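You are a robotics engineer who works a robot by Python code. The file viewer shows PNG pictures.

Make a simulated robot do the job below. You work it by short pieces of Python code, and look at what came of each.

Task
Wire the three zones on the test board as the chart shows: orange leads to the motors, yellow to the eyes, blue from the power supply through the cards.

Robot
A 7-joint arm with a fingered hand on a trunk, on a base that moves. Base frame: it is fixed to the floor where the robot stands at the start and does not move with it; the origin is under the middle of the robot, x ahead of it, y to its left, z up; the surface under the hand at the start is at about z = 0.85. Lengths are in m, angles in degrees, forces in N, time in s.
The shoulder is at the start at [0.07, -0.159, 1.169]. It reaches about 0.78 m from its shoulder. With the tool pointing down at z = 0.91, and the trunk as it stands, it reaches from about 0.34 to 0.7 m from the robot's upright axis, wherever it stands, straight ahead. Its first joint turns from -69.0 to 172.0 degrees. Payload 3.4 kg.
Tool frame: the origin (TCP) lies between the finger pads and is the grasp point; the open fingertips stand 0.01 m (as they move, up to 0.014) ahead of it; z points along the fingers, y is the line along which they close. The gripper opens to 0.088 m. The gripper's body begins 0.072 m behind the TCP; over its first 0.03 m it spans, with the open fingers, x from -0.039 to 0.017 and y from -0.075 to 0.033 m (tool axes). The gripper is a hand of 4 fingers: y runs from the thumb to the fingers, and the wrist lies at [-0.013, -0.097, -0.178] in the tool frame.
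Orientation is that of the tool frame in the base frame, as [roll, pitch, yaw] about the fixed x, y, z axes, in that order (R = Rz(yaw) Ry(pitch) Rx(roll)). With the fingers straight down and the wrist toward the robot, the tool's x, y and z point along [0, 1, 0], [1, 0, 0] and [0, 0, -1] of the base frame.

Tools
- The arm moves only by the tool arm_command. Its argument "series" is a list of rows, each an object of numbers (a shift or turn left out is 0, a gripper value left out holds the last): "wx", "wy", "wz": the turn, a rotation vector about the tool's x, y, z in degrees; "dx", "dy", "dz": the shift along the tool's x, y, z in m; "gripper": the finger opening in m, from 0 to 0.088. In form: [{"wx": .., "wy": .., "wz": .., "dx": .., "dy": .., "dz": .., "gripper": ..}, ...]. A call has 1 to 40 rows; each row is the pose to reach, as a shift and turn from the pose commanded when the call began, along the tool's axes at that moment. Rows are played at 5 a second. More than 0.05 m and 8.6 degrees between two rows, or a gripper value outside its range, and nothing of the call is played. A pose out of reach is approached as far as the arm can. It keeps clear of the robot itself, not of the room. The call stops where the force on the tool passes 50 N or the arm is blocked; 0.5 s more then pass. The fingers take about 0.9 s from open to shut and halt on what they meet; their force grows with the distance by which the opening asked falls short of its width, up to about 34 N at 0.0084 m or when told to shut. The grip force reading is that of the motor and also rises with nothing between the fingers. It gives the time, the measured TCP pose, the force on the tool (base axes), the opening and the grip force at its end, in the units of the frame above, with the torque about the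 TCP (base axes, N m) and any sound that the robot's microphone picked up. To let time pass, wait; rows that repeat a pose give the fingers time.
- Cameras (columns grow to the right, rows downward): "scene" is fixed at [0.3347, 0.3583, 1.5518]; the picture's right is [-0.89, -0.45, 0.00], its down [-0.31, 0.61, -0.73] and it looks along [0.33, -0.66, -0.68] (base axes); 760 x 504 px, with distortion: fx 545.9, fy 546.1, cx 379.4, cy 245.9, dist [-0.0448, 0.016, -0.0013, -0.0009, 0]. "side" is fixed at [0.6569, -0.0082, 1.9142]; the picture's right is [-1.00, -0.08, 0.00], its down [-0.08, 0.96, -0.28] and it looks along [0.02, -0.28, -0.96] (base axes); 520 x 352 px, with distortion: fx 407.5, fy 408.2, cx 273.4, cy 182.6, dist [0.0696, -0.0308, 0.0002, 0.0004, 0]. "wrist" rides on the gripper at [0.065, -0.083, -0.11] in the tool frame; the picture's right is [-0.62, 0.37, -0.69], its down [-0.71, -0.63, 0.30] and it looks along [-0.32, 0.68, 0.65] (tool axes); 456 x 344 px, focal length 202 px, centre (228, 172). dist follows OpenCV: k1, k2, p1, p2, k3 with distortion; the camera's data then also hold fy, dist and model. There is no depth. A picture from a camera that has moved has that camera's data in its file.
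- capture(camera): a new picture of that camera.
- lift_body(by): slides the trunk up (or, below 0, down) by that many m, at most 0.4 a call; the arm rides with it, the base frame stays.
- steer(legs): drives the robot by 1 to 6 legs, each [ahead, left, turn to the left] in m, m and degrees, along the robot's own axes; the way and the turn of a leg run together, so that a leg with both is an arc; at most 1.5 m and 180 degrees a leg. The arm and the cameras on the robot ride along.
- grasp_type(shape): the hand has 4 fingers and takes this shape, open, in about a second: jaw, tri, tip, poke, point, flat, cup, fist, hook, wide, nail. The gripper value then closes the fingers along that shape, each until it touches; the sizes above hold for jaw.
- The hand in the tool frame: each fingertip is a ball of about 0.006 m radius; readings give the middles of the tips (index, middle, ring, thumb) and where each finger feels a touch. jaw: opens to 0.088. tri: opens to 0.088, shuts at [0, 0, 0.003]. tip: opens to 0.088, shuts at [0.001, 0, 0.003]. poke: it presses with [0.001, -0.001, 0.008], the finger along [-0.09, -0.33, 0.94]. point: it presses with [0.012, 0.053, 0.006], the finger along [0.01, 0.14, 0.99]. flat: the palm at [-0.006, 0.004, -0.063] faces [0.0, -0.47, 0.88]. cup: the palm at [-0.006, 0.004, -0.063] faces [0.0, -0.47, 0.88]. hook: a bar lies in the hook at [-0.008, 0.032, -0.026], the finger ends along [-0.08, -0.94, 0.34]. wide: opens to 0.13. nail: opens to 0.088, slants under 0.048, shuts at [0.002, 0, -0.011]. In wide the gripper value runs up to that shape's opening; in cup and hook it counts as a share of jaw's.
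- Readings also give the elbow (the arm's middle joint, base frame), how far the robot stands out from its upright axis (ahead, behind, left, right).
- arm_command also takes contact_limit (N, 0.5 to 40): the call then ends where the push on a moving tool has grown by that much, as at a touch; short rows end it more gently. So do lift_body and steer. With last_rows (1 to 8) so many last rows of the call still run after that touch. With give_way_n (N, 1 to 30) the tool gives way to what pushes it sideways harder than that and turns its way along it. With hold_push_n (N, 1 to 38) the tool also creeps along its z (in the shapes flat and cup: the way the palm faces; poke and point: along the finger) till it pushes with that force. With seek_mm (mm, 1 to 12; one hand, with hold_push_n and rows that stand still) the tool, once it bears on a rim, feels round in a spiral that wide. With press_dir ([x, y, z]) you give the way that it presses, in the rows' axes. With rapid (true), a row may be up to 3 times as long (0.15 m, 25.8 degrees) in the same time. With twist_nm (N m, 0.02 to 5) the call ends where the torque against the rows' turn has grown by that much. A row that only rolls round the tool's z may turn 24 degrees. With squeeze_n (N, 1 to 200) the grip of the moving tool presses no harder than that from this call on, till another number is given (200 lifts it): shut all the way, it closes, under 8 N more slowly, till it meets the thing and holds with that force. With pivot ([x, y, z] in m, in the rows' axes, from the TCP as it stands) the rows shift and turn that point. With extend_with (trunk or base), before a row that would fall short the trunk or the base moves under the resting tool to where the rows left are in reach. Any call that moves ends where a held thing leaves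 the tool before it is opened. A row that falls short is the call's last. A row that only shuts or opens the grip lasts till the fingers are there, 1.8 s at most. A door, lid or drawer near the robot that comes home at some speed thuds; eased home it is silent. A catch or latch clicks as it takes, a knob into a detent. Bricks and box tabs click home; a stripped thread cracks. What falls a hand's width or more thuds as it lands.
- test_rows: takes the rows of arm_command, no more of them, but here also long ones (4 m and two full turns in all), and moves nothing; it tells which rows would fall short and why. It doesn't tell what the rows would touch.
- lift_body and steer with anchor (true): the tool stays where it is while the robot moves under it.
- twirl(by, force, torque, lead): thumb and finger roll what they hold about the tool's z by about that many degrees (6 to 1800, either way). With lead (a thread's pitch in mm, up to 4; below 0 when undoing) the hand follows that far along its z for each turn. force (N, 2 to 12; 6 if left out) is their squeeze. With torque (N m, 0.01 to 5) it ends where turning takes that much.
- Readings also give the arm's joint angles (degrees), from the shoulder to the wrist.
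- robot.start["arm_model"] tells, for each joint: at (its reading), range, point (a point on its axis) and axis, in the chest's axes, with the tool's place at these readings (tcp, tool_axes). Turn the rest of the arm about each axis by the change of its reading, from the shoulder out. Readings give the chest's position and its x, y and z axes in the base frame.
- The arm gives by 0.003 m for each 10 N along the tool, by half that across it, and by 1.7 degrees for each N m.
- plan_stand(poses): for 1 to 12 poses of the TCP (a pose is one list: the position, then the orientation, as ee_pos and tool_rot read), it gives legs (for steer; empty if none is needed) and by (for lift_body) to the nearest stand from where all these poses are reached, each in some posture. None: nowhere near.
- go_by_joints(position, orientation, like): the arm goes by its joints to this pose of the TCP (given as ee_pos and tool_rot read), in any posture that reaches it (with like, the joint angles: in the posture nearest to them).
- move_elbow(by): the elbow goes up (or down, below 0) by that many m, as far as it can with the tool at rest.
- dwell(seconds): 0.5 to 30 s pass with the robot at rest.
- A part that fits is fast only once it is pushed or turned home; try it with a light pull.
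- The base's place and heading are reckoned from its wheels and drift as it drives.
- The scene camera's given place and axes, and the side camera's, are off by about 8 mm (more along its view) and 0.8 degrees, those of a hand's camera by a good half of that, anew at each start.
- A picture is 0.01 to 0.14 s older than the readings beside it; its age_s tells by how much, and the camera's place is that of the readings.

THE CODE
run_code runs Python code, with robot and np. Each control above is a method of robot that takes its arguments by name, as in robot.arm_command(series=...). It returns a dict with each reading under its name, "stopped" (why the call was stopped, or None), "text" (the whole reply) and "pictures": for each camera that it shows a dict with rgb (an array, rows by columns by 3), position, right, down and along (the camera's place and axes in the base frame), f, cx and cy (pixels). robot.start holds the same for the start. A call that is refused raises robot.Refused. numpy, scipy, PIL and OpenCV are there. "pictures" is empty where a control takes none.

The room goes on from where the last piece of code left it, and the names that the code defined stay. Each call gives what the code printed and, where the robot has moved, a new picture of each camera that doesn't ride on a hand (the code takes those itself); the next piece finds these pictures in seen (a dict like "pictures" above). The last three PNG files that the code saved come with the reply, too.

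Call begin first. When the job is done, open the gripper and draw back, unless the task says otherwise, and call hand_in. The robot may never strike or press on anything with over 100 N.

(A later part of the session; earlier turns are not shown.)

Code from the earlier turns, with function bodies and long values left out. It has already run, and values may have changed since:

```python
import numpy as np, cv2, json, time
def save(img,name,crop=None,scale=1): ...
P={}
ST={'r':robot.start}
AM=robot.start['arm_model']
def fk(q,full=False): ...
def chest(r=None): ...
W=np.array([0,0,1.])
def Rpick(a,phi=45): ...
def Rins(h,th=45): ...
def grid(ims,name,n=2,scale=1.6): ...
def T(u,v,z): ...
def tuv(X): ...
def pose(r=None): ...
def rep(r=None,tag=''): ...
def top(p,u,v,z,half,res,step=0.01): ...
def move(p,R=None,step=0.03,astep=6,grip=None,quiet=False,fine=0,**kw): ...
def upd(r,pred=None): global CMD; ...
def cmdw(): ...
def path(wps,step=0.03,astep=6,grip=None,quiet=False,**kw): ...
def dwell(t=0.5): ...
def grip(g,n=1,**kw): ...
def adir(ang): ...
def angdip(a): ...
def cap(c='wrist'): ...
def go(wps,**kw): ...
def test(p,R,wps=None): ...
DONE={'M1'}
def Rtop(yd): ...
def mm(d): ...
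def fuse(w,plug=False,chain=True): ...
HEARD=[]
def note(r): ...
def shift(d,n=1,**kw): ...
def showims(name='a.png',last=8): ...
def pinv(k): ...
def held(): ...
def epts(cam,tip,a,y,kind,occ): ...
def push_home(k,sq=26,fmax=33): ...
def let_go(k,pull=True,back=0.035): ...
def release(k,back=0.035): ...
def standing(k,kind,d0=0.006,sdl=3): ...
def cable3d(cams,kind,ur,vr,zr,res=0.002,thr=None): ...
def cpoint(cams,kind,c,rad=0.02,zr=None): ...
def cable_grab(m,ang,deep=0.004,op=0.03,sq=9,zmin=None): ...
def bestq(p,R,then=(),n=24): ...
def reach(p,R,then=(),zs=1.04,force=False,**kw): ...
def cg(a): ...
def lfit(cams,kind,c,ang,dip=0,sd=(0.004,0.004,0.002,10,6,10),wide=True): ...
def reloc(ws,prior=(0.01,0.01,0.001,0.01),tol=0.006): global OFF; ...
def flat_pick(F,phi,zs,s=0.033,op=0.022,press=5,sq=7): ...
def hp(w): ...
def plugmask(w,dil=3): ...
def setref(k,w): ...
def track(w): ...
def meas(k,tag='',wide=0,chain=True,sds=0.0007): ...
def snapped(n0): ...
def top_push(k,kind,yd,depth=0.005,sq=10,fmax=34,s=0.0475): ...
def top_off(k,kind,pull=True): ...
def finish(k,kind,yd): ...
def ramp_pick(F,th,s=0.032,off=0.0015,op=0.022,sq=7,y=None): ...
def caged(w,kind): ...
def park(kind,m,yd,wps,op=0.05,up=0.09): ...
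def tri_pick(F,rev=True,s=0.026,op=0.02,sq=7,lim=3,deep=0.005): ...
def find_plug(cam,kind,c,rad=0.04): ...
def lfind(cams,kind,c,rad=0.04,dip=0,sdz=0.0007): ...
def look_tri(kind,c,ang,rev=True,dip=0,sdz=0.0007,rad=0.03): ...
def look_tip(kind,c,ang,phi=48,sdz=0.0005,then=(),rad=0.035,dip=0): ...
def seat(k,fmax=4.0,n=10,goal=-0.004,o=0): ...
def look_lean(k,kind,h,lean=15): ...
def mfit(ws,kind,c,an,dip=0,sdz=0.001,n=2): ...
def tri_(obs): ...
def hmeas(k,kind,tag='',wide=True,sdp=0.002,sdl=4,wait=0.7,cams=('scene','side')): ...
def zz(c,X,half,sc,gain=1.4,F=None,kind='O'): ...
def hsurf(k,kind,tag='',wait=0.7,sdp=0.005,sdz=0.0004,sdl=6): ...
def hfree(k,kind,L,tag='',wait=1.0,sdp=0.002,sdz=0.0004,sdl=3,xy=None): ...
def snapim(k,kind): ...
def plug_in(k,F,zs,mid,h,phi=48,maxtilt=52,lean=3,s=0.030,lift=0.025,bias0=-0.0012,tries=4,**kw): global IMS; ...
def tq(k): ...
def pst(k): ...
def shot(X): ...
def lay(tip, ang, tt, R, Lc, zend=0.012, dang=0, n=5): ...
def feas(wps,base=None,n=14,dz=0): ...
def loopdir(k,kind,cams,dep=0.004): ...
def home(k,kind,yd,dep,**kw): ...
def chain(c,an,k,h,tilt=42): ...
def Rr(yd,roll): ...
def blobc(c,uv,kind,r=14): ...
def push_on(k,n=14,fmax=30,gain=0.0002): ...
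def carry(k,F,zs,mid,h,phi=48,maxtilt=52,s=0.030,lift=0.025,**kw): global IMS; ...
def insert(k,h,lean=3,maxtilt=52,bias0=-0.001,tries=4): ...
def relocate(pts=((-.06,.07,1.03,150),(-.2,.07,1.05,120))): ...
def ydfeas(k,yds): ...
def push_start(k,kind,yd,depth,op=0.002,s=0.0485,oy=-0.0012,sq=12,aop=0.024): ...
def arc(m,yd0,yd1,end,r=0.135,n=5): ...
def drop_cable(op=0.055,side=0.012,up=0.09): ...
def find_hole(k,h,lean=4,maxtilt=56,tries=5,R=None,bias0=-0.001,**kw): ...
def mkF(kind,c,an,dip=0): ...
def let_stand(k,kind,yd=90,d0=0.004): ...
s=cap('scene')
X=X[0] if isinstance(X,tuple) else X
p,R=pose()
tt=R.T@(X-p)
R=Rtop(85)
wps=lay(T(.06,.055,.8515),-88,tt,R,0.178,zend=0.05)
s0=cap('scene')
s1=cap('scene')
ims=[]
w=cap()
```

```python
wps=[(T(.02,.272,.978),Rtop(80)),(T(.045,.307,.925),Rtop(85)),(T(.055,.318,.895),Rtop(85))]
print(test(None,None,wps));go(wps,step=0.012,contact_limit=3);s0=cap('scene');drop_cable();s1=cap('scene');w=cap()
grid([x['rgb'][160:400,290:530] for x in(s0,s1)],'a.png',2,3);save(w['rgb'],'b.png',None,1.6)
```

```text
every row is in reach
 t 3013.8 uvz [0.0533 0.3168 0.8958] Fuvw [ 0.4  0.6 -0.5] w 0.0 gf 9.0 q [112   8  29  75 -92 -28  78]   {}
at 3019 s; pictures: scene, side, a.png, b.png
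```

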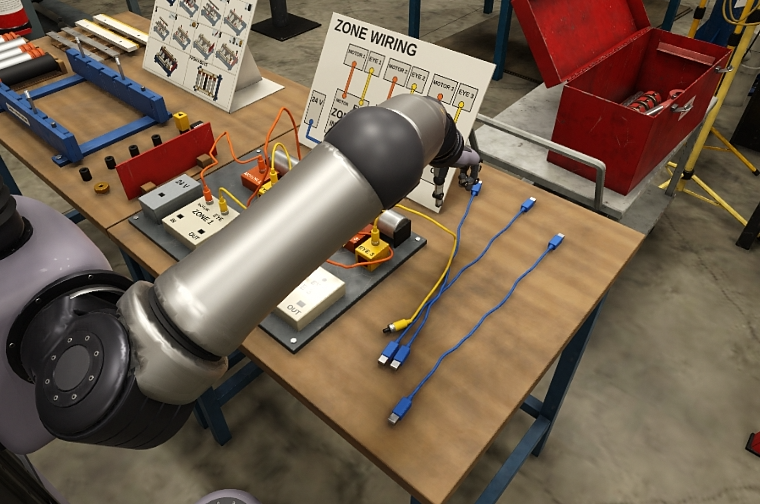

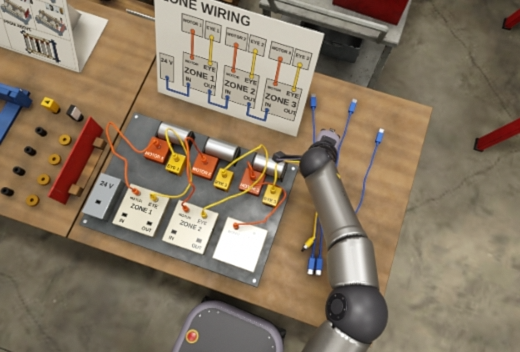

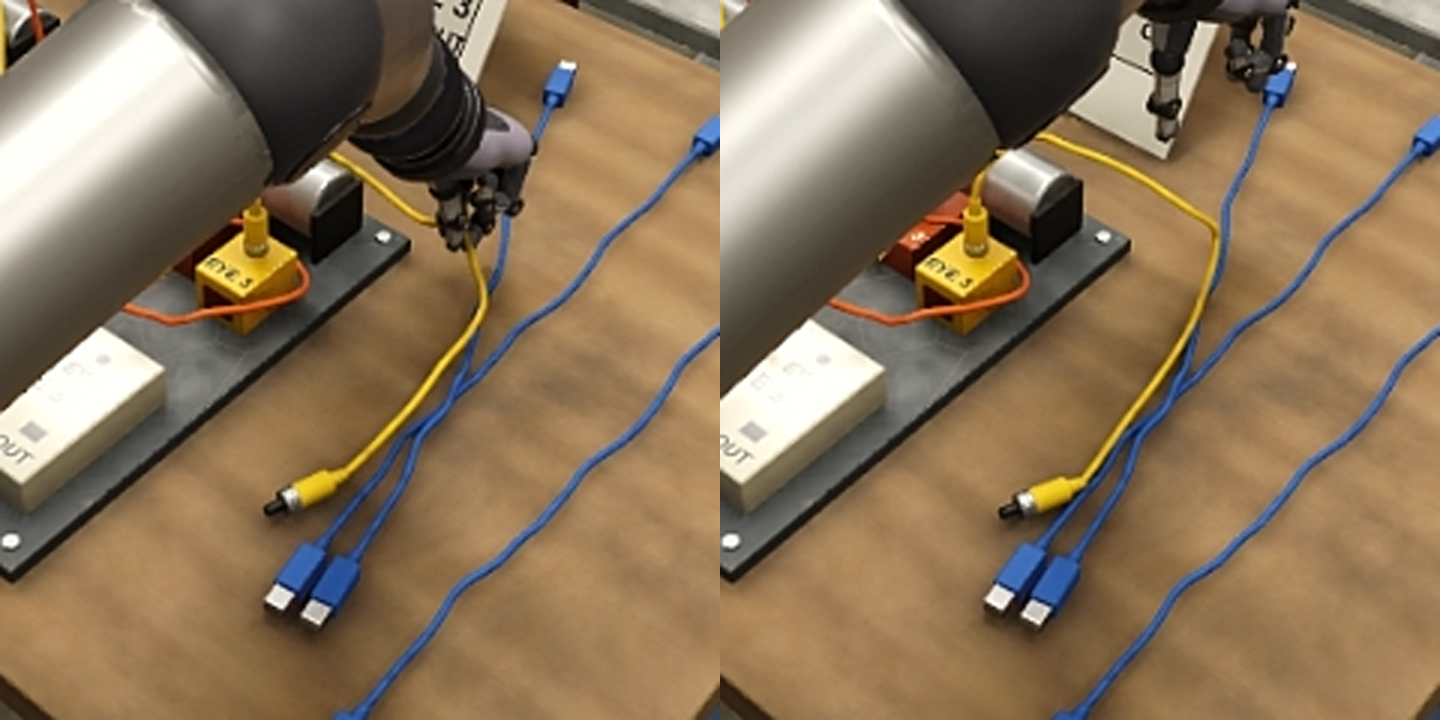

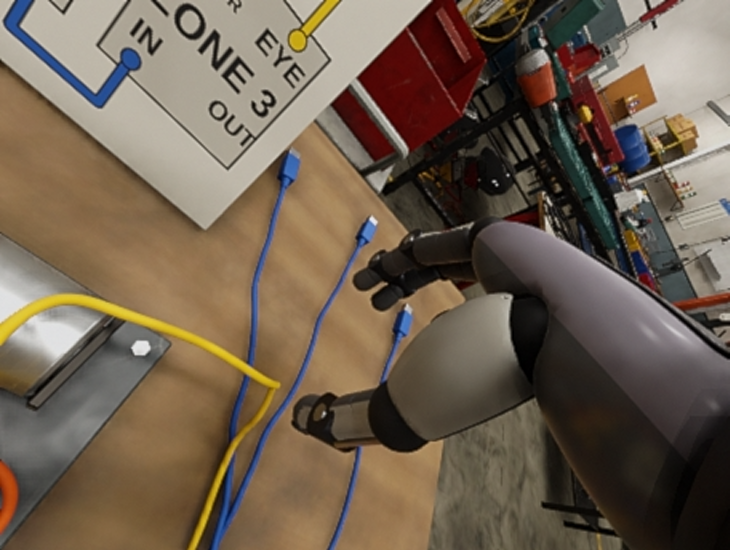

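```python
sd=cap('side');s=cap('scene')
grid([top(sd,.085,.12,.857,.07,.0002,0.02),top(s,.085,.12,.857,.07,.0002,0.02)],'a.png',2,1)
F=lfind([s,sd],'Y',(.095,.115,.8585),0.03)
```

```text
found [318.557   0.102   0.134 252.   ]
Y centre [0.1016 0.1325 0.8591] ang/dip [-113.4    1.1] y [-0.92  0.4   0.  ] sc 507 sg [0.4 0.4 0.6 1.  1.4 0.1]
at 3019 s; pictures: a.png
```

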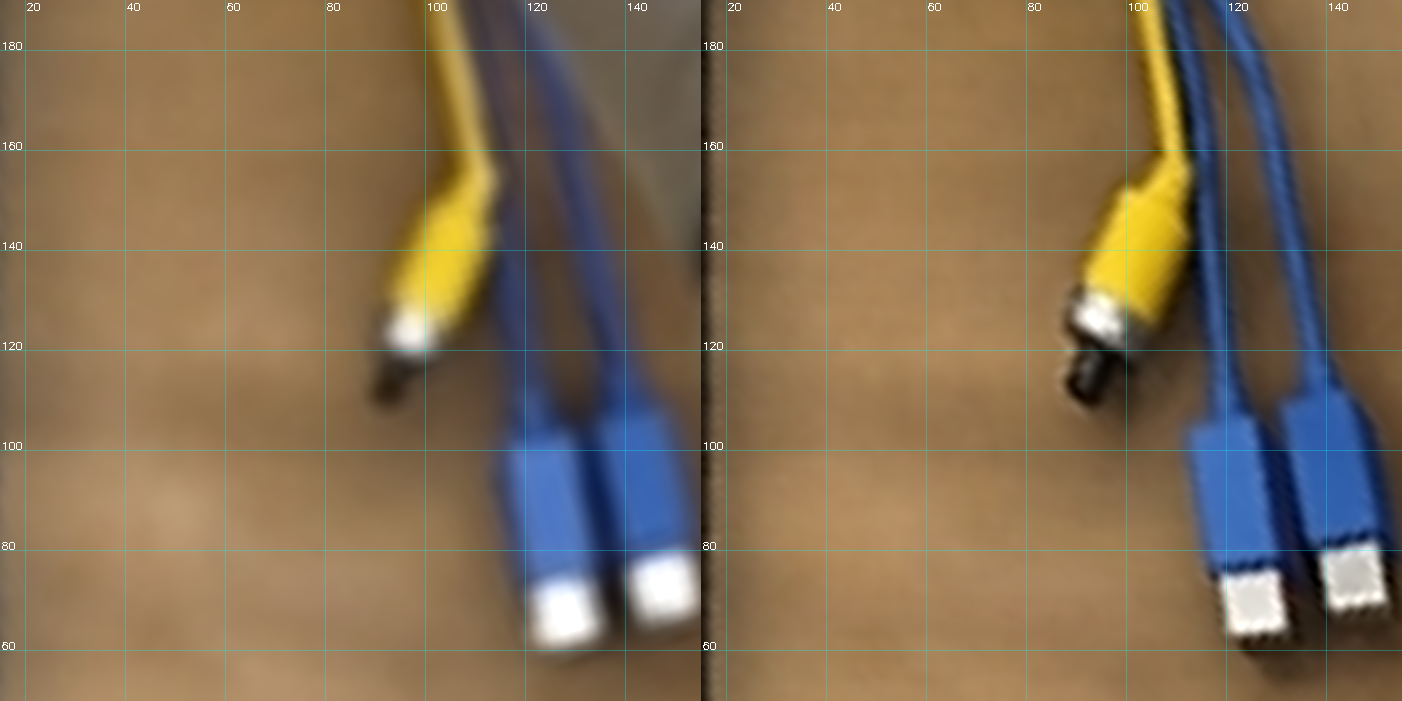

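```python
PT=np.array([0.001,-0.001,0.008])
def fpush(pts,yd=100,z=0.8515,clear=0.0012,up=0.03):
    R=Rtop(yd);o=R@PT
    if ST['r']['shape']!='poke': upd(robot.grasp_type(shape='poke'))
    g=T(*pts[0],z)-o
    reach(g+up*W,R,[(g,R)]);r=move(g-0.002*W,R,step=0.005,contact_limit=1.5,quiet=True);p=pose()[0];print('down',tuv(p+o),r['stopped'] is not None,r['contact_force'])
    zc=max(p[2]+o[2],z)+clear if (p+o)[2]<z+0.003 else z+clear+0.001
    r=path([(T(*q,zc)-o,R) for q in pts],step=0.006,contact_limit=4,quiet=True);print('end',tuv(pose()[0]+o),r['stopped'],r['contact_force'])
    p,_=cmdw();d=T(*pts[-2],0)-T(*pts[-1],0);d/=np.linalg.norm(d);path([(p+0.003*d,R),(p+0.003*d+up*W,R)],step=0.012,quiet=True)
reach(T(.11,.12,.96),Rtop(100),[(T(.128,.125,.86),Rtop(100))]);rep()
fpush([(.1275,.124),(.168,.126)])
s=cap('scene');save(top(s,.14,.1,.857,.09,.00025,0.02),'a.png')
```

```text
t 3021.2 uvz [0.1088 0.1184 0.9597] Fuvw [ 0.2  0.5 -0.1] w 0.0558 gf 0.0 q [ 146   41   19  132 -127  -32   90]   {}
down [0.1299 0.1241 0.8518] True [0.5, 0.3, 0.5]
end [0.1668 0.127  0.8527] None [-0.9, -0.1, 0.6]
at 3030 s; pictures: scene, side, a.png
```

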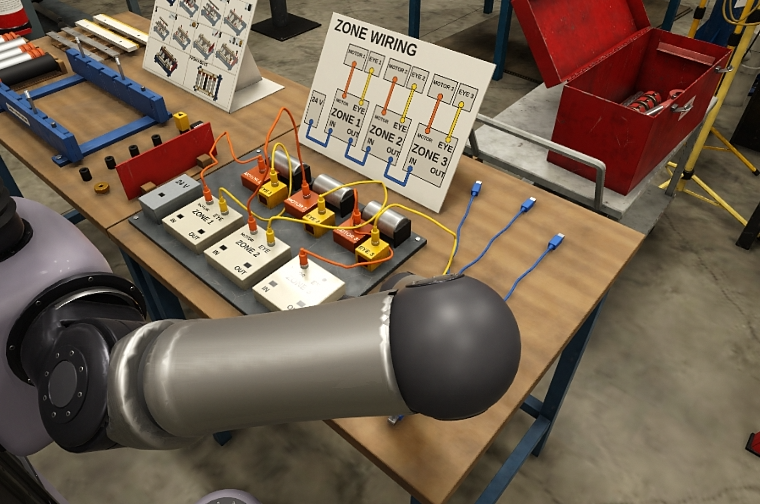

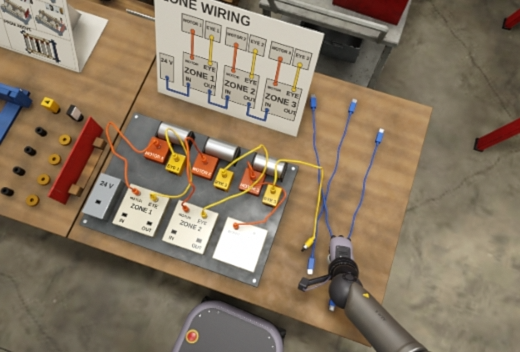

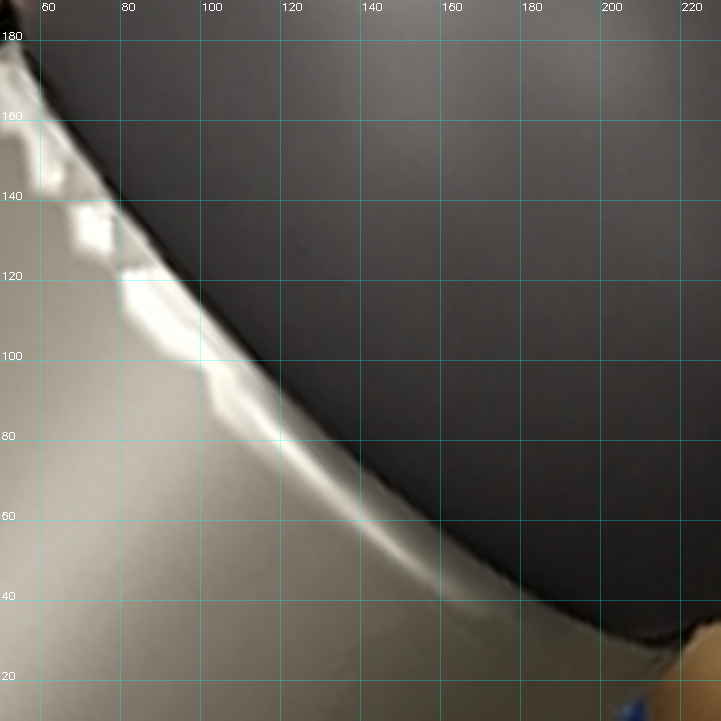

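```python
p,R=cmdw();go([(T(.165,.11,.92),R)],quiet=True);dwell(0.5);w=fuse(cap(),chain=False)
save(w['rgb'],'a.png',None,1.6);save(top(w,.145,.11,.857,.08,.00025,0.02),'b.png')
```

```text
at 3031 s; pictures: scene, side, a.png, b.png
```

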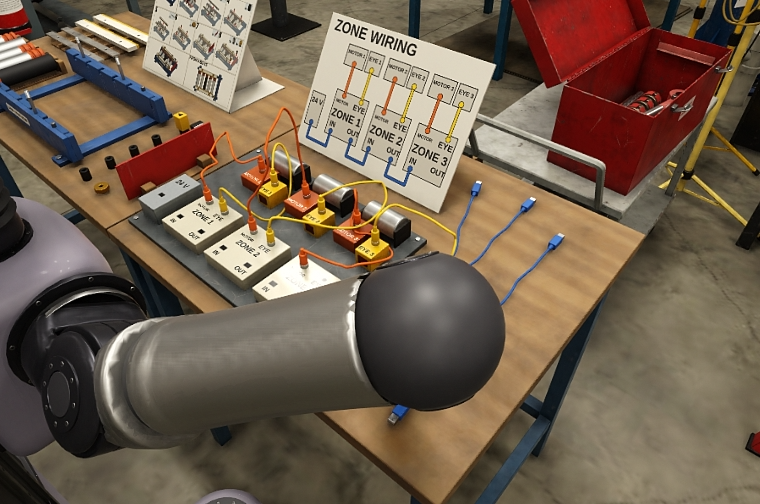

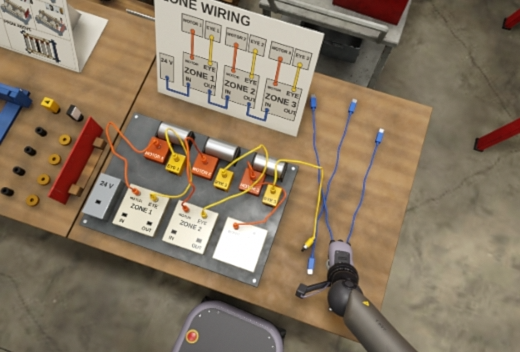

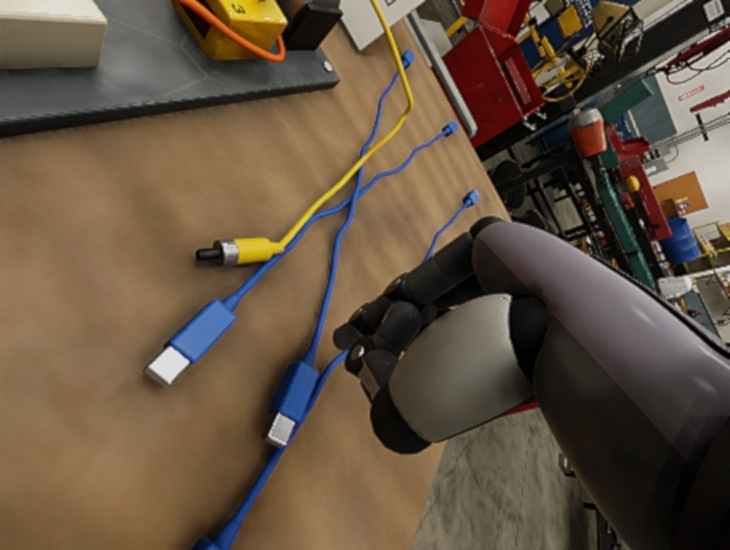

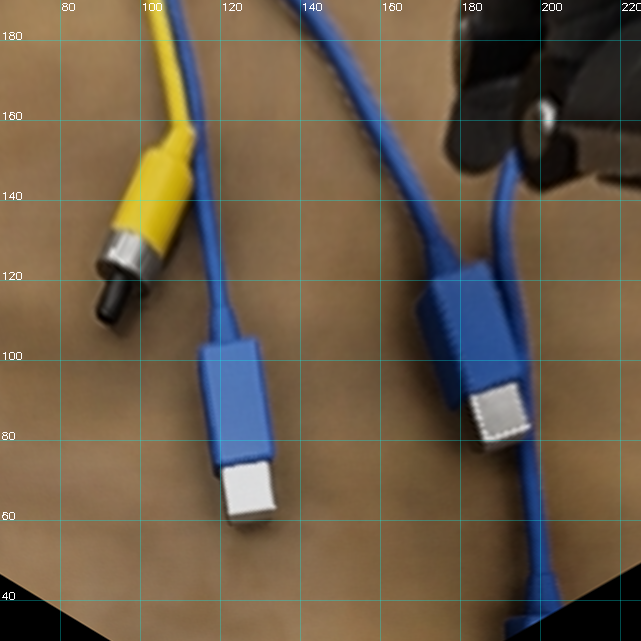

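```python
fpush([(.104,.096),(.136,.100)])
p,R=cmdw();go([(T(.15,.11,.92),R)],quiet=True);dwell(0.5);w=fuse(cap(),chain=False)
save(top(w,.135,.11,.857,.08,.00025,0.02),'b.png')
F=lfind([w],'Y',(.10,.1325,.8585),0.015);c=tuv(F['c']);an=angdip(F['a'])[0]
for h in (70,80,90,100,110): print(h,feas(chain(c,an,'Z3E',h))[0])
```

```text
down [0.1034 0.0962 0.8514] True [0.3, -0.8, -0.2]
end [0.1377 0.0995 0.8527] None [-0.3, 0.0, -0.8]
found [350.388   0.102   0.136 246.   ]
Y centre [0.1013 0.1333 0.8575] ang/dip [-112.5   -1.5] y [-0.92  0.38  0.  ] sc 179 sg [0.2 0.4 0.7 0.6 1.4 0.1]
Traceback (most recent call last):
  File "code242", line 3, in feas
    for q in iks(cR.T@(p-cp),cR.T@R,n):
             ~~~^^^^^^^^^^^^^^^^^^^^^^
  File "code5", line 26, in iks
    q,ok=ik(p,R,RNG[:,0]+(RNG[:,1]-RNG[:,0])*rng.uniform(0.15,0.85,7),40)
         ~~^^^^^^^^^^^^^^^^^^^^^^^^^^^^^^^^^^^^^^^^^^^^^^^^^^^^^^^^^^^^^^
  File "code5", line 7, in ik
    pc,Rcur,pts,axs=fk(q,True)
                    ~~^^^^^^^^
  File "code4", line 11, in fk
    pts.append(R@PT[i]+t);axs.append(R@AX[i])
               ~^~~~~~
ValueError: matmul: Input operand 1 does not have enough dimensions (has 0, gufunc core with signature (n?,k),(k,m?)->(n?,m?) requires 1)
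at 3040 s; pictures: scene, side, b.png
```

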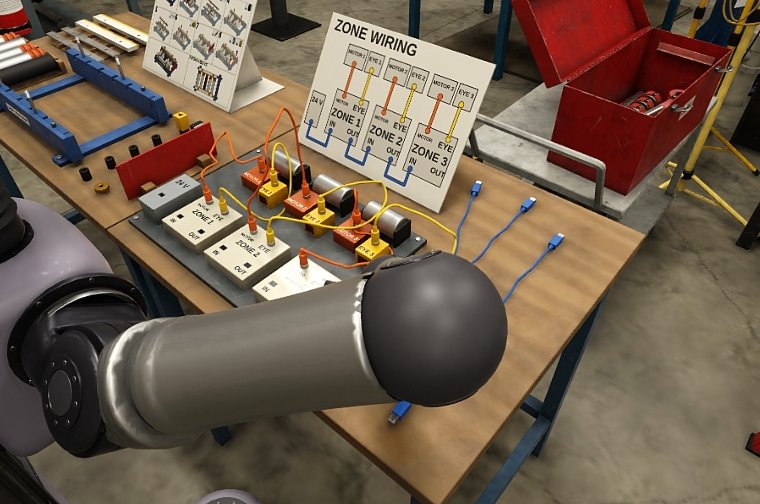

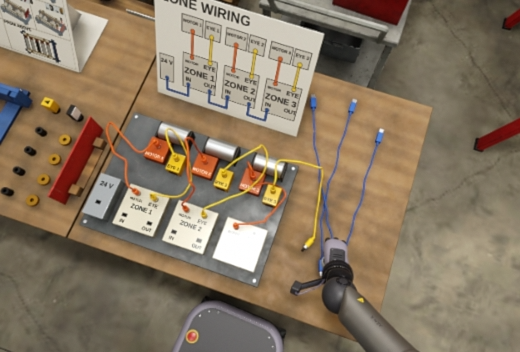

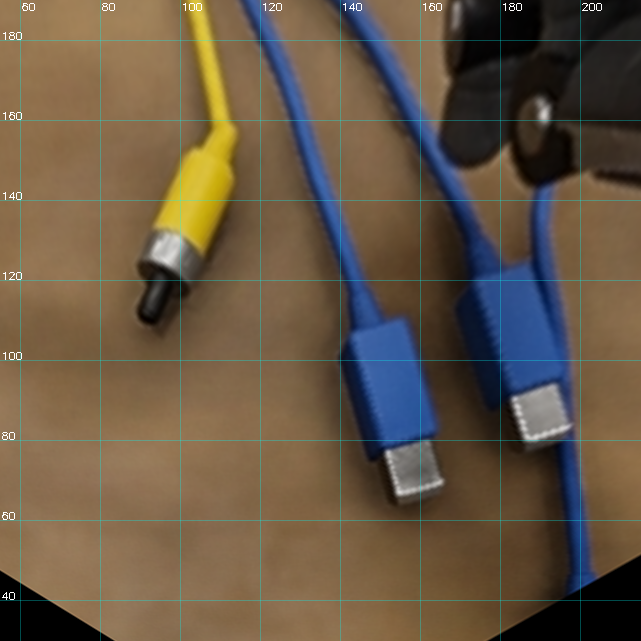

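```python
import linecache
import re
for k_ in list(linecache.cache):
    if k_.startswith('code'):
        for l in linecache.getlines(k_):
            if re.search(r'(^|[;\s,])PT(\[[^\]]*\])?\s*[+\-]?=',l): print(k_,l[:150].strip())
PT=np.array(AM['point']);POKE=np.array([0.001,-0.001,0.008])
def fpush(pts,yd=100,z=0.8515,clear=0.0012,up=0.03):
    R=Rtop(yd);o=R@POKE
    if ST['r']['shape']!='poke': upd(robot.grasp_type(shape='poke'))
    g=T(*pts[0],z)-o
    reach(g+up*W,R,[(g,R)]);r=move(g-0.002*W,R,step=0.005,contact_limit=1.5,quiet=True);p=pose()[0];print('down',tuv(p+o),r['stopped'] is not None,r['contact_force'])
    zc=max(p[2]+o[2],z)+clear if (p+o)[2]<z+0.003 else z+clear+0.001
    r=path([(T(*q,zc)-o,R) for q in pts],step=0.006,contact_limit=4,quiet=True);print('end',tuv(pose()[0]+o),r['stopped'],r['contact_force'])
    p,_=cmdw();d=T(*pts[-2],0)-T(*pts[-1],0);d/=np.linalg.norm(d);path([(p+0.003*d,R),(p+0.003*d+up*W,R)],step=0.012,quiet=True)
r=ST['r'];cp,cR=chest();p,R=fk(r['joint angles']);print(cp+cR@p,r['ee_pos'])
for h in (70,80,90,100,110): print(h,feas(chain(c,an,'Z3E',h))[:2])
```

```text
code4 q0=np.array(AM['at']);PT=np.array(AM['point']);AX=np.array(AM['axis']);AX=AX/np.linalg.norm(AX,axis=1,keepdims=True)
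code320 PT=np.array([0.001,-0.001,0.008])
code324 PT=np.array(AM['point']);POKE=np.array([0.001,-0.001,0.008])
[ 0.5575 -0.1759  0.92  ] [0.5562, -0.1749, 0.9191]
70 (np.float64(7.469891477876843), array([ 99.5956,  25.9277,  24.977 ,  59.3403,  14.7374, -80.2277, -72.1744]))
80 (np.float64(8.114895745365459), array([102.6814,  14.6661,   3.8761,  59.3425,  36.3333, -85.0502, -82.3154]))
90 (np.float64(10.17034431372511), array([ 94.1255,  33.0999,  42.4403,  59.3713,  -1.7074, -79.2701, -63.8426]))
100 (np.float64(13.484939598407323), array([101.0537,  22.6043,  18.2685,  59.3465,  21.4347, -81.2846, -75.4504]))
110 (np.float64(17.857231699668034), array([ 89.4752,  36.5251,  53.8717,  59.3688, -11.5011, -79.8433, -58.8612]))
at 3040 s; pictures: none, as the robot has not moved
```

```python
k='Z3E';h=95
go([(T(.12,.12,.97),Rtop(110))],quiet=True)
F,im,w=look_tip('Y',c,an,then=chain(c,an,k,h)[2:],rad=0.015);save(im,'c.png')
mid=[(T(.08,.125,.945),Rpick(adir(-103),24)),(T(.03,.11,.965),Rpick(adir(-92),0)),(T(-.015,.105,.965),Rins(adir(h),25))]
ok=carry(k,F,0.8515,mid,h,maxtilt=52);print(ok)
```

```text
found [310.733   0.098   0.129 246.   ]
Y centre [0.1011 0.1324 0.8578] ang/dip [-113.6    0.7] y [-0.92  0.4  -0.  ] sc 160 sg [0.5 0.4 0.5 0.9 1.5 0.1]
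Y centre [0.1011 0.1325 0.8578] ang/dip [-113.4    1. ] y [-0.92  0.4  -0.  ] sc 141 sg [0.4 0.3 0.5 0.9 1.3 0.1]
tips above surface [6.8 7.1] touch [True, False, False, True] [-0.1, -0.2, 3.3] lateral -1.0
hand [29.1  0.7 42.6  2.7  0.1 -0. ] sc 144
  w 0.005 gf 7.4
hand [28.4  1.4 39.   0.4  0.2  0. ] sc 135
hand [29.1  0.8 39.9  0.2 -0.1  0. ] sc 120
True
at 3060 s; pictures: scene, side, c.png, a.png
```

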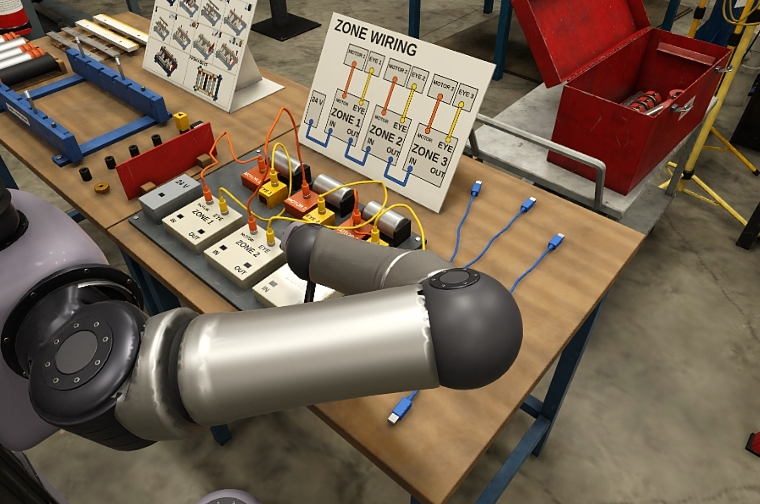

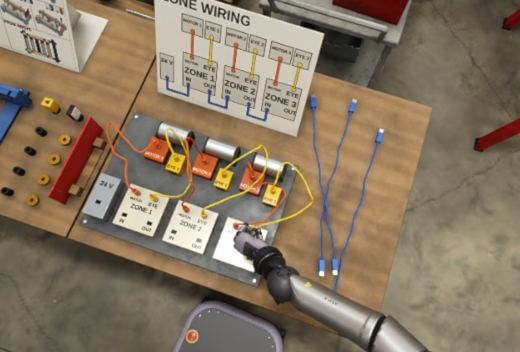

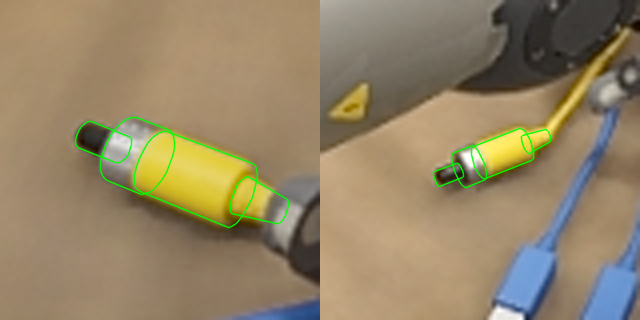

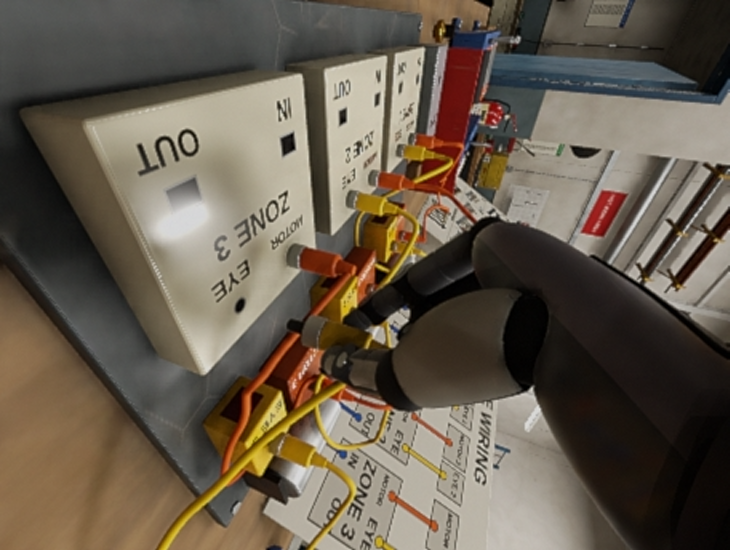

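```python
ok=insert(k,h,3,52,tries=4)
```

```text
hover tip [ 0.7  0.3 10. ] lean [-1.  2.] h [29.   0.7 38.7 -0.1  0. ] sc130 F [ 0.1 -0.2 -0.1] gf 3.1 5 ncc0.00
 over  tip [ 1.  -0.2  3.8] lean [-1.  1.] h [29.   0.7 38.5 -0.   0. ] sc125 F [-0.   0.1 -0.6] gf 3.0 5 ncc0.96
 poke  tip [-0.5  0.9 -0.7] lean [-0. -2.] h [28.4  1.2 34.8  0.   0. ] sc135 F [-0.3 -0.1  0.7] gf 3.4 5 ncc0.92
 more  tip [-0.3  0.7 -0.5] lean [ 0. -3.] h [27.3  1.4 33.6  0.1  0. ] sc129 F [-0.   0.3  2.6] gf 7.2 5 ncc0.93
 seat  tip [-1.   1.5 -1.2] lean [ 1. -2.] h [27.6  0.8 35.   0.8  0. ] sc127 F [-0.8 -0.1  3.6] gf 7.0 5 ncc0.92
 seat  tip [-0.5  1.  -2.6] lean [ 0. -1.] h [27.5  0.7 36.   0.4 -0. ] sc89 F [-0.6  0.2  4.3] gf 7.1 5 ncc0.92
 seat  tip [-1.2  1.8 -2.9] lean [ 0. -4.] h [27.3  0.3 33.4  0.3 -0. ] sc84 F [-0.1  0.2  5.4] gf 7.1 5 ncc0.91
 seat  tip [ 0.4 -0.2 -3.4] lean [-1.  1.] h [27.9  0.4 38.1 -0.2 -0. ] sc93 F [-0.9  0.4  5. ] gf 7.0 5 ncc0.91
found True
 t 3070.2 uvz [-0.0365  0.1071  0.9185] Fuvw [ 1.  -0.2  5.7] w 0.001 gf 7.0 q [ 104   46   53  128 -150  -23   11]   {'mean force': [0.79, -0.59, 5.0], 'touch': [[0.0002, 0.0082, 0.0049], None, None, [-0.0006, -0.0059, 0.0029]]}
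at 3070 s; pictures: scene, side, b.png
```

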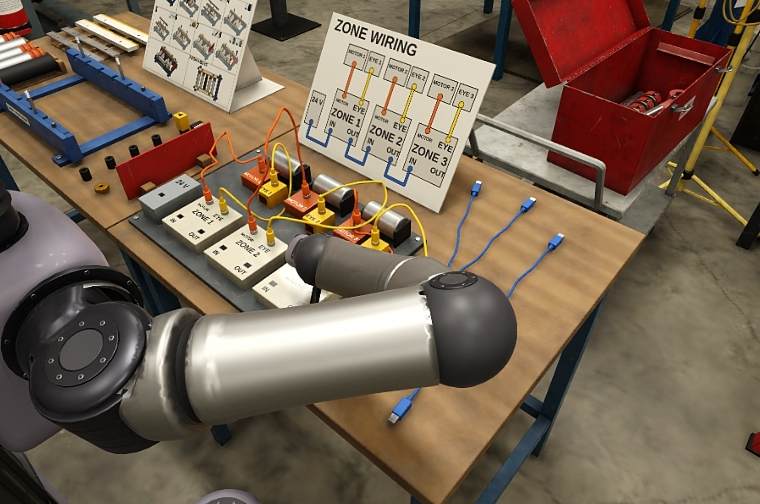

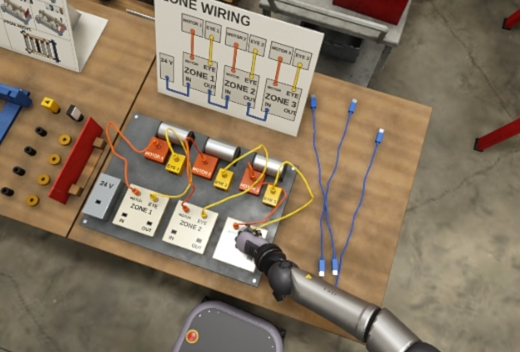

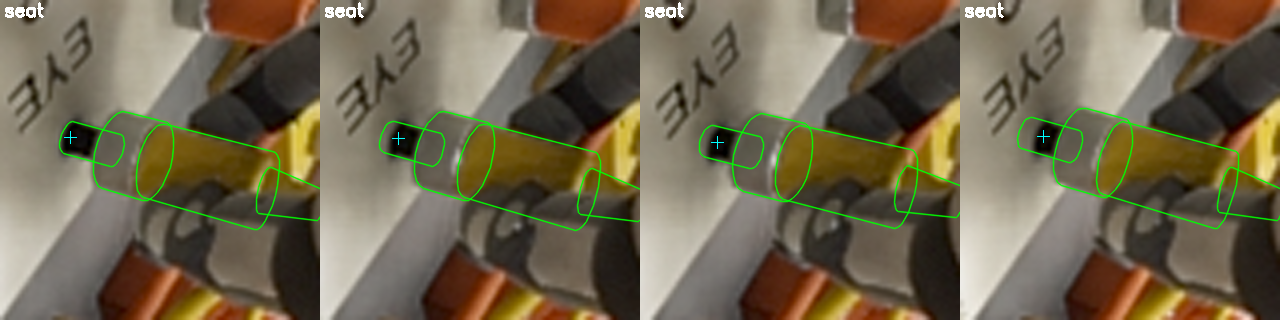

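```python
e=seat(k,fmax=6.5,n=4,goal=-0.0044);print(mm(e));showims('b.png',4)
if e[2]<-0.0033 and held(): dep,az,L=let_stand(k,'Y',110);print(dep,az,L)
```

```text
seat  tip [-0.3  0.5 -4.5] lean [-0. -2.] h [27.3  0.6 34.9 -0.1 -0. ] sc83 F [-0.6  0.2  7.1] gf 6.8 4 ncc0.00
[-0.3  0.5 -4.5]
Z3E tip [ 0.   0.1 -4.4] top leans (u,v) [-2.4  1.5] sc 135 sg [0.3 0.3 0.7 1.4 1.9 0.1]
cable [[0, 0, 46], [1, -7, 50]]
az -82 L 7
0.0043775055926482676 -81.86989764584358 0.007071067811865448
at 3084 s; pictures: scene, side, b.png, a.png
```

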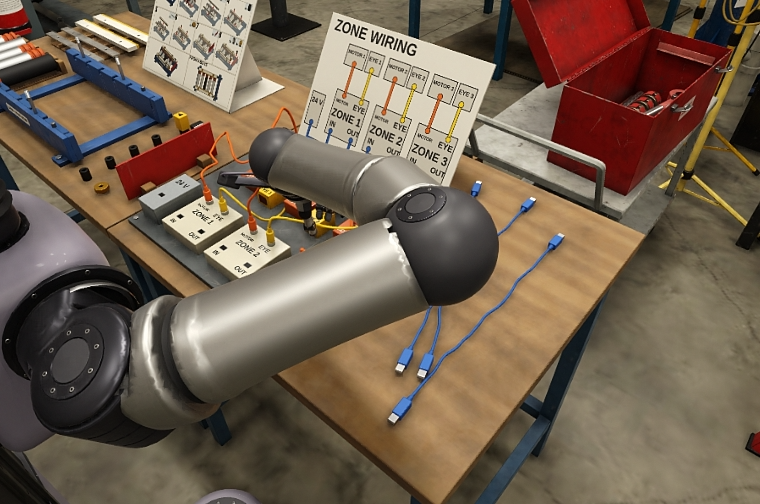

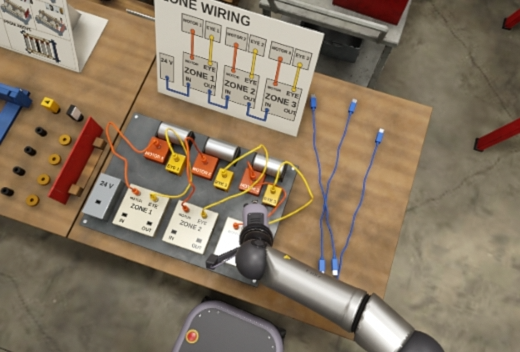

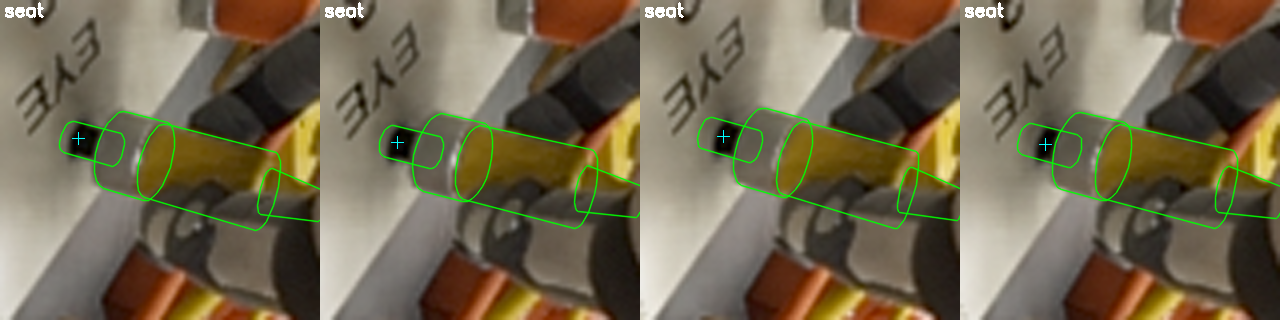

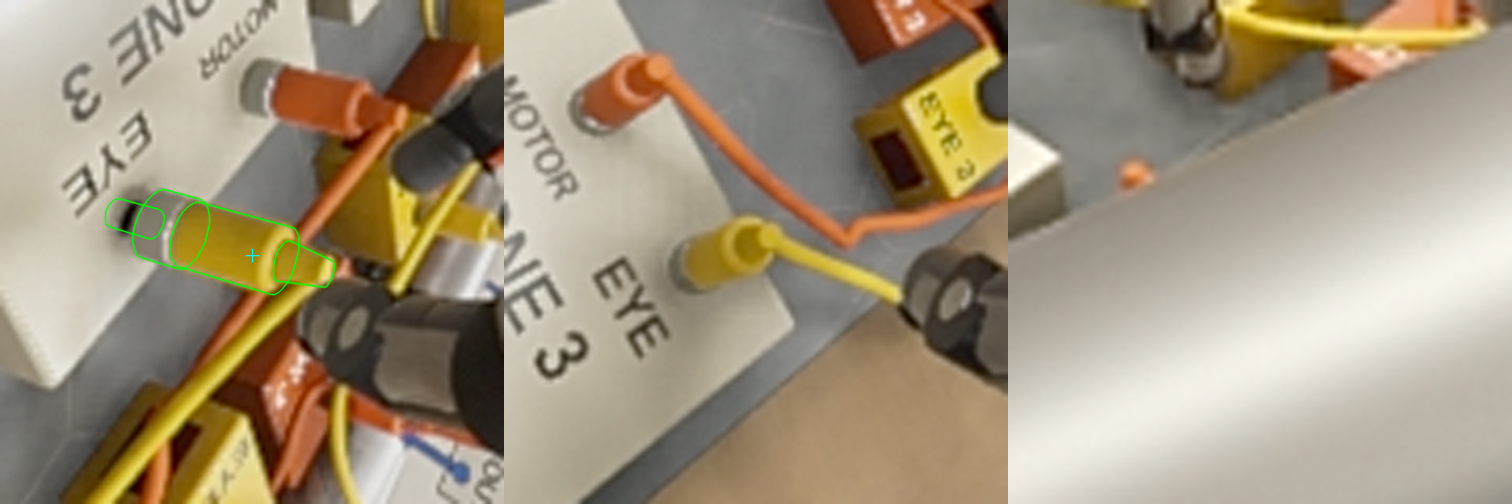

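```python
print(ydfeas(k,[130,140,150]))
ok=home(k,'Y',140,dep)
```

```text
[(130, 18), (140, 20), (150, 24)]
  at plug [-0.3 -0.2 -0.6] plug [-1.4  0.6  0. ] sc 63 4 None None [-0.1  0.   0.1]
  z 48.9 [ 2.3 -0.1] [ 1.  -0.7  2.2] M [ 97. 133. -13.] 0.0 tips y [4.6, 4.7, -5.5, -5.8] [[3, 6, 4], [-3, 7, 4], None, None]
  z 49.6 [ 2.1 -0.8] [ 1.9 -2.   2.4] M [41. 89. -2.] 0.1 tips y [8.1, 6.8, -6.3, -7.9] [[4, 8, 5], [-1, 10, 5], None, None]
  z 49.1 [ 1.8 -2. ] [ 1.6 -1.1  4.3] M [80. 75. 30.] 0.0 tips y [6.9, 7.3, -6.3, -7.9] [[4, 8, 6], [-4, 7, 7], None, None]
  z 46.9 [ 0.8 -0.3] [ 0.4 -0.1  6.6] M [53. 54. 10.] 0.0 tips y [7.1, 7.5, -6.3, -7.9] [[4, 8, 5], [-2, 8, 4], None, None]
  z 45.7 [ 1.  -1.9] [ 0.1 -1.1  9.5] M [56. 56. 19.] 0.0 tips y [6.8, 7.5, -6.3, -7.9] [[5, 8, 6], [-3, 8, 6], None, None]
  z 45.0 [ 0.8 -2.2] [ 1.6 -0.7 10.7] M [ 73. 101.  55.] 0.0 tips y [6.5, 7.1, -6.3, -7.9] [[4, 9, 6], [-4, 6, 9], None, None]
  z 43.9 [ 0.3 -2.4] [ 0.3 -0.1 15.3] M [39. 97. 23.] 0.1 tips y [8.2, 5.9, -6.3, -7.9] [[4, 9, 5], [-4, 8, 7], None, None]
  z 43.7 [ 2.  -1.6] [-0.5  0.4 17.5] M [70. -7. 31.] 0.1 tips y [8.3, 6.8, -6.3, -7.9] [[5, 9, 7], [-4, 6, 8], None, None]
  z 43.5 [ 1.7 -0.9] [ 0.4 -0.  25.5] M [107.  71.  42.] 0.0 tips y [6.8, 5.5, -6.3, -7.9] [[5, 6, 8], [-5, 6, 8], None, None]
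  z 43.9 [ 0.9 -2.2] [ 1.6 -0.5 29.3] M [ 88. 149.  13.] 0.0 tips y [6.5, 6.3, -6.3, -7.9] [[4, 8, 7], [-5, 5, 8], None, None]
  z 43.7 [ 0.8 -2.1] [ 2.2  0.6 34. ] M [ 98. 116.  -5.] 0.1 tips y [6.5, 6.3, -6.3, -7.9] [[5, 8, 8], [-4, 5, 8], None, None]
home False ['E1', 'E2', 'E3', 'M1', 'M2', 'M3', 'Z1E', 'Z1M', 'Z2E', 'Z2M', 'Z3M']
at 3109 s; pictures: scene, side, a.png
```

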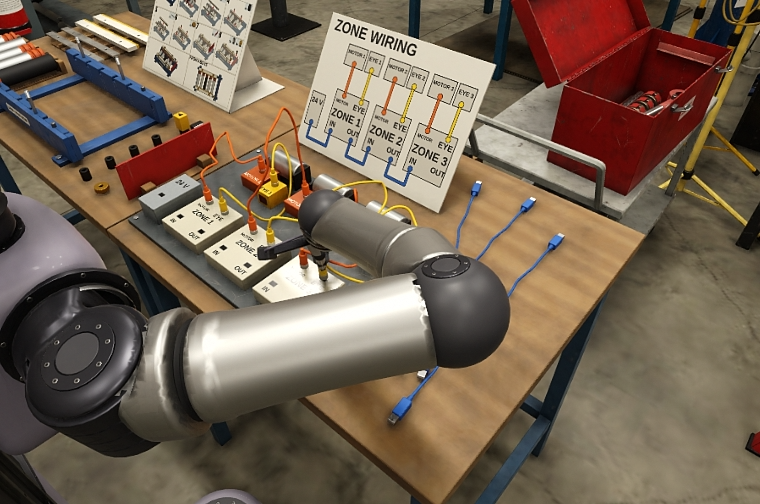

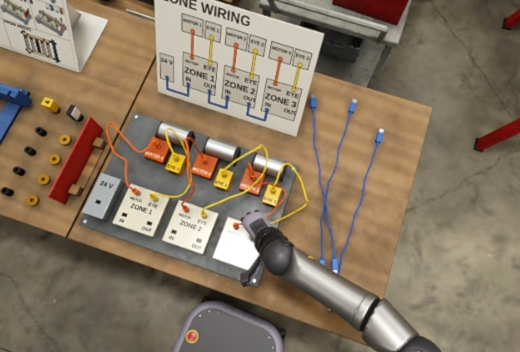

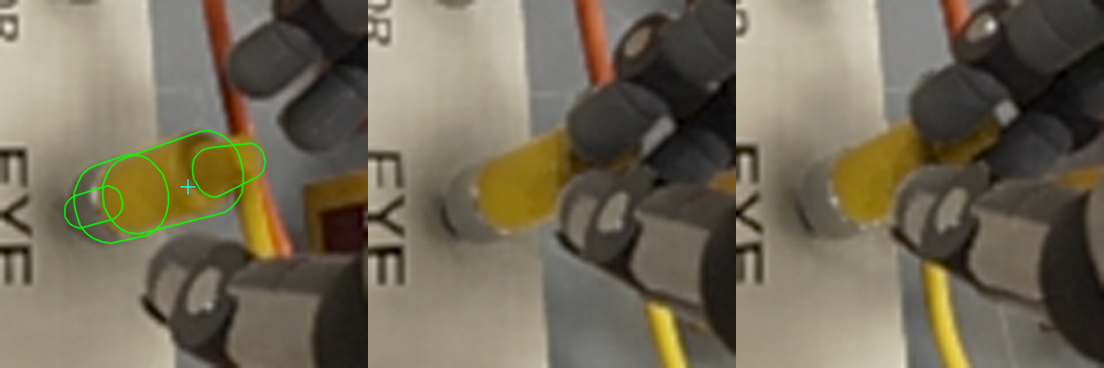

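```python
shift(0.010*W,3);note(dwell(0.5));pst(k);note(grip(0.024,2));shift(0.012*W,3);note(dwell(0.5))
F,w=standing(k,'Y',0.007,2); print(HEARD[-3:]); grid([zz(w,P[k]+0.02*W,40,6,F=F,kind='Y'),zz(w,P[k]+0.02*W,40,6)],'a.png',2,1.2)
```

```text
z 43.8 [ 2.3 -2.6] [ 4.  -1.1 16.2] M [107. 134.  19.] 0.2 tips y [8.4, 8.4, -6.3, -7.9] [[4, 9, 8], [-5, 7, 9], None, None]
Z3E tip [-0.   0.1 -5.2] top leans (u,v) [-0.   1.6] sc 69 sg [0.2 0.3 1.1 0.6 1.4 0.1]
[(2588.7, 'snap'), (2747.5, 'snap'), (2916.9, 'snap')]
at 3114 s; pictures: scene, side, a.png
```

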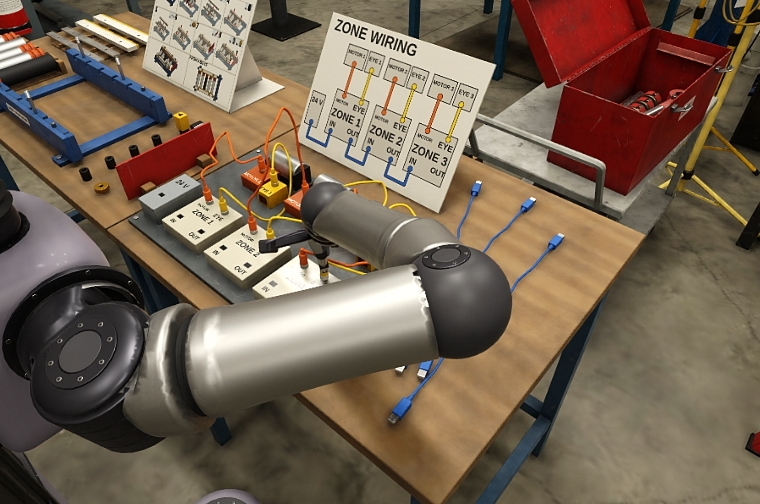

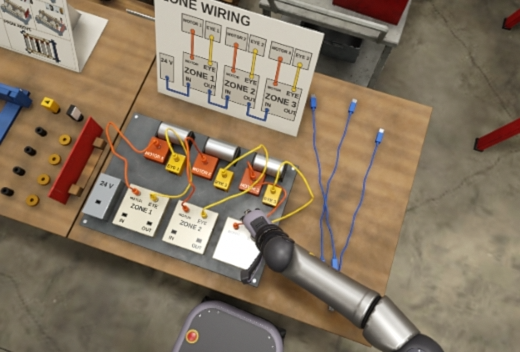

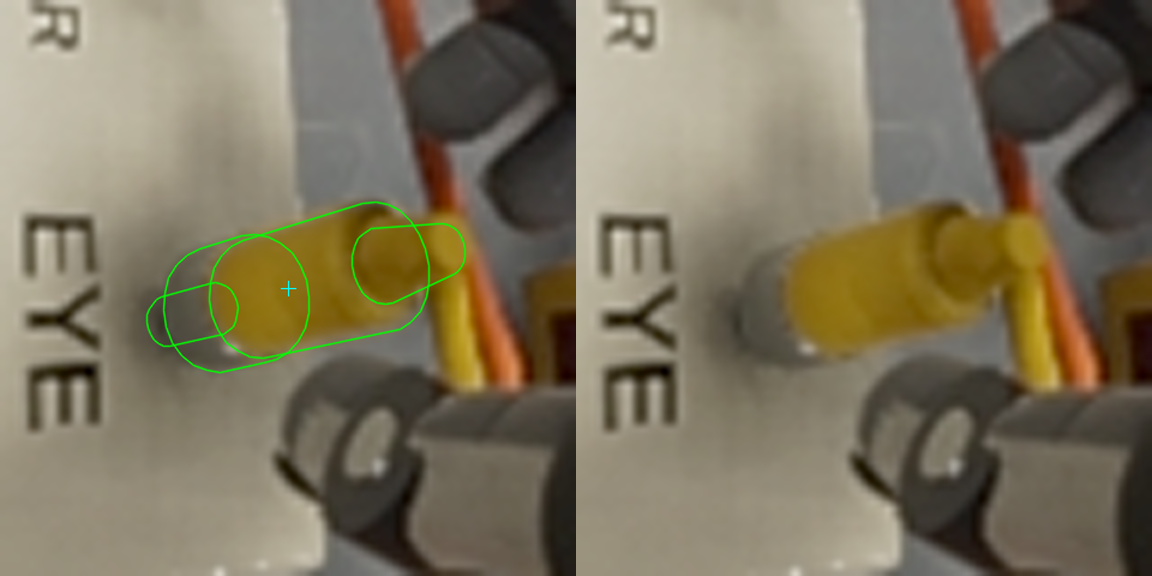

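```python
ok,ims=push_start(k,'Y',140,0.005,oy=0.0010)
if ok:
    ok=push_on(k,10,fmax=22);ims.append(zz(cap(),P[k]+0.03*W,40,4))
    if ok: ims.append(cv2.resize(top_off(k,'Y'),(320,320)))
grid(ims,'a.png',len(ims),1.15);print(ok,sorted(DONE))
```

```text
at plug [ 0.5  0.4 -0.8] plug [0.1 0.9 0. ] sc 42 4 None None [-0.3  0.1 -0.2]
  z 48.6 [-0.9  1.1] [0.2 0.  1. ] M [56.  5.  1.] 2.0 tips y [5.8, 6.7, -4.2, -6.4] [None, [-4, 4, 4], None, [0, -1, 3]]
  z 46.2 [-1.9  0.9] [-0.1  0.1  2.9] M [ 13.  24. -10.] 0.4 tips y [5.7, 5.0, -5.7, -8.2] [None, [-4, 4, 5], None, [0, -2, 4]]
  z 44.8 [-0.8  0.4] [-0.4  0.3  4.6] M [-20. -55.  -1.] 0.6 tips y [5.7, 5.0, -5.7, -8.2] [[3, 4, 4], [-5, 2, 7], None, [0, -3, 4]]
  z 43.3 [-1.1  1.3] [0.4 1.  8.6] M [56. 14.  1.] 0.7 tips y [5.7, 4.1, -5.7, -8.2] [[3, 3, 4], [-7, 1, 8], None, [0, -4, 6]]
  z 42.0 [-0.4  1. ] [ 0.3  0.7 10. ] M [ 62.  30. -10.] 1.0 tips y [5.7, 4.1, -5.7, -8.2] [[3, 3, 6], [-5, 3, 6], None, [0, -5, 5]]
   HEARD snap
  z 38.6 [-1.6  1.2] [-0.   0.4  8.6] M [24.  1. 10.] 0.6 tips y [5.7, 4.1, -5.7, -8.9] [[4, 3, 6], [-5, 2, 6], None, [0, -5, 5]]
SNAP
  z 37.6 [-1.7  0.6] [ 0.5  0.6 11.7] M [ 18.  34. -11.] 0.1 tips y [5.7, 4.1, -5.7, -8.9] [[4, 2, 7], [-7, 2, 7], None, [0, -5, 5]]
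   pull [ 0.5 -1.1 -1.9]
Z3E tip [ -0.1  -0.  -11.1] top leans (u,v) [-1.1 -0.4] sc 54 sg [0.3 0.3 0.9 0.5 0.9 0.1]
True ['E1', 'E2', 'E3', 'M1', 'M2', 'M3', 'Z1E', 'Z1M', 'Z2E', 'Z2M', 'Z3E', 'Z3M']
at 3143 s; pictures: scene, side, a.png
```

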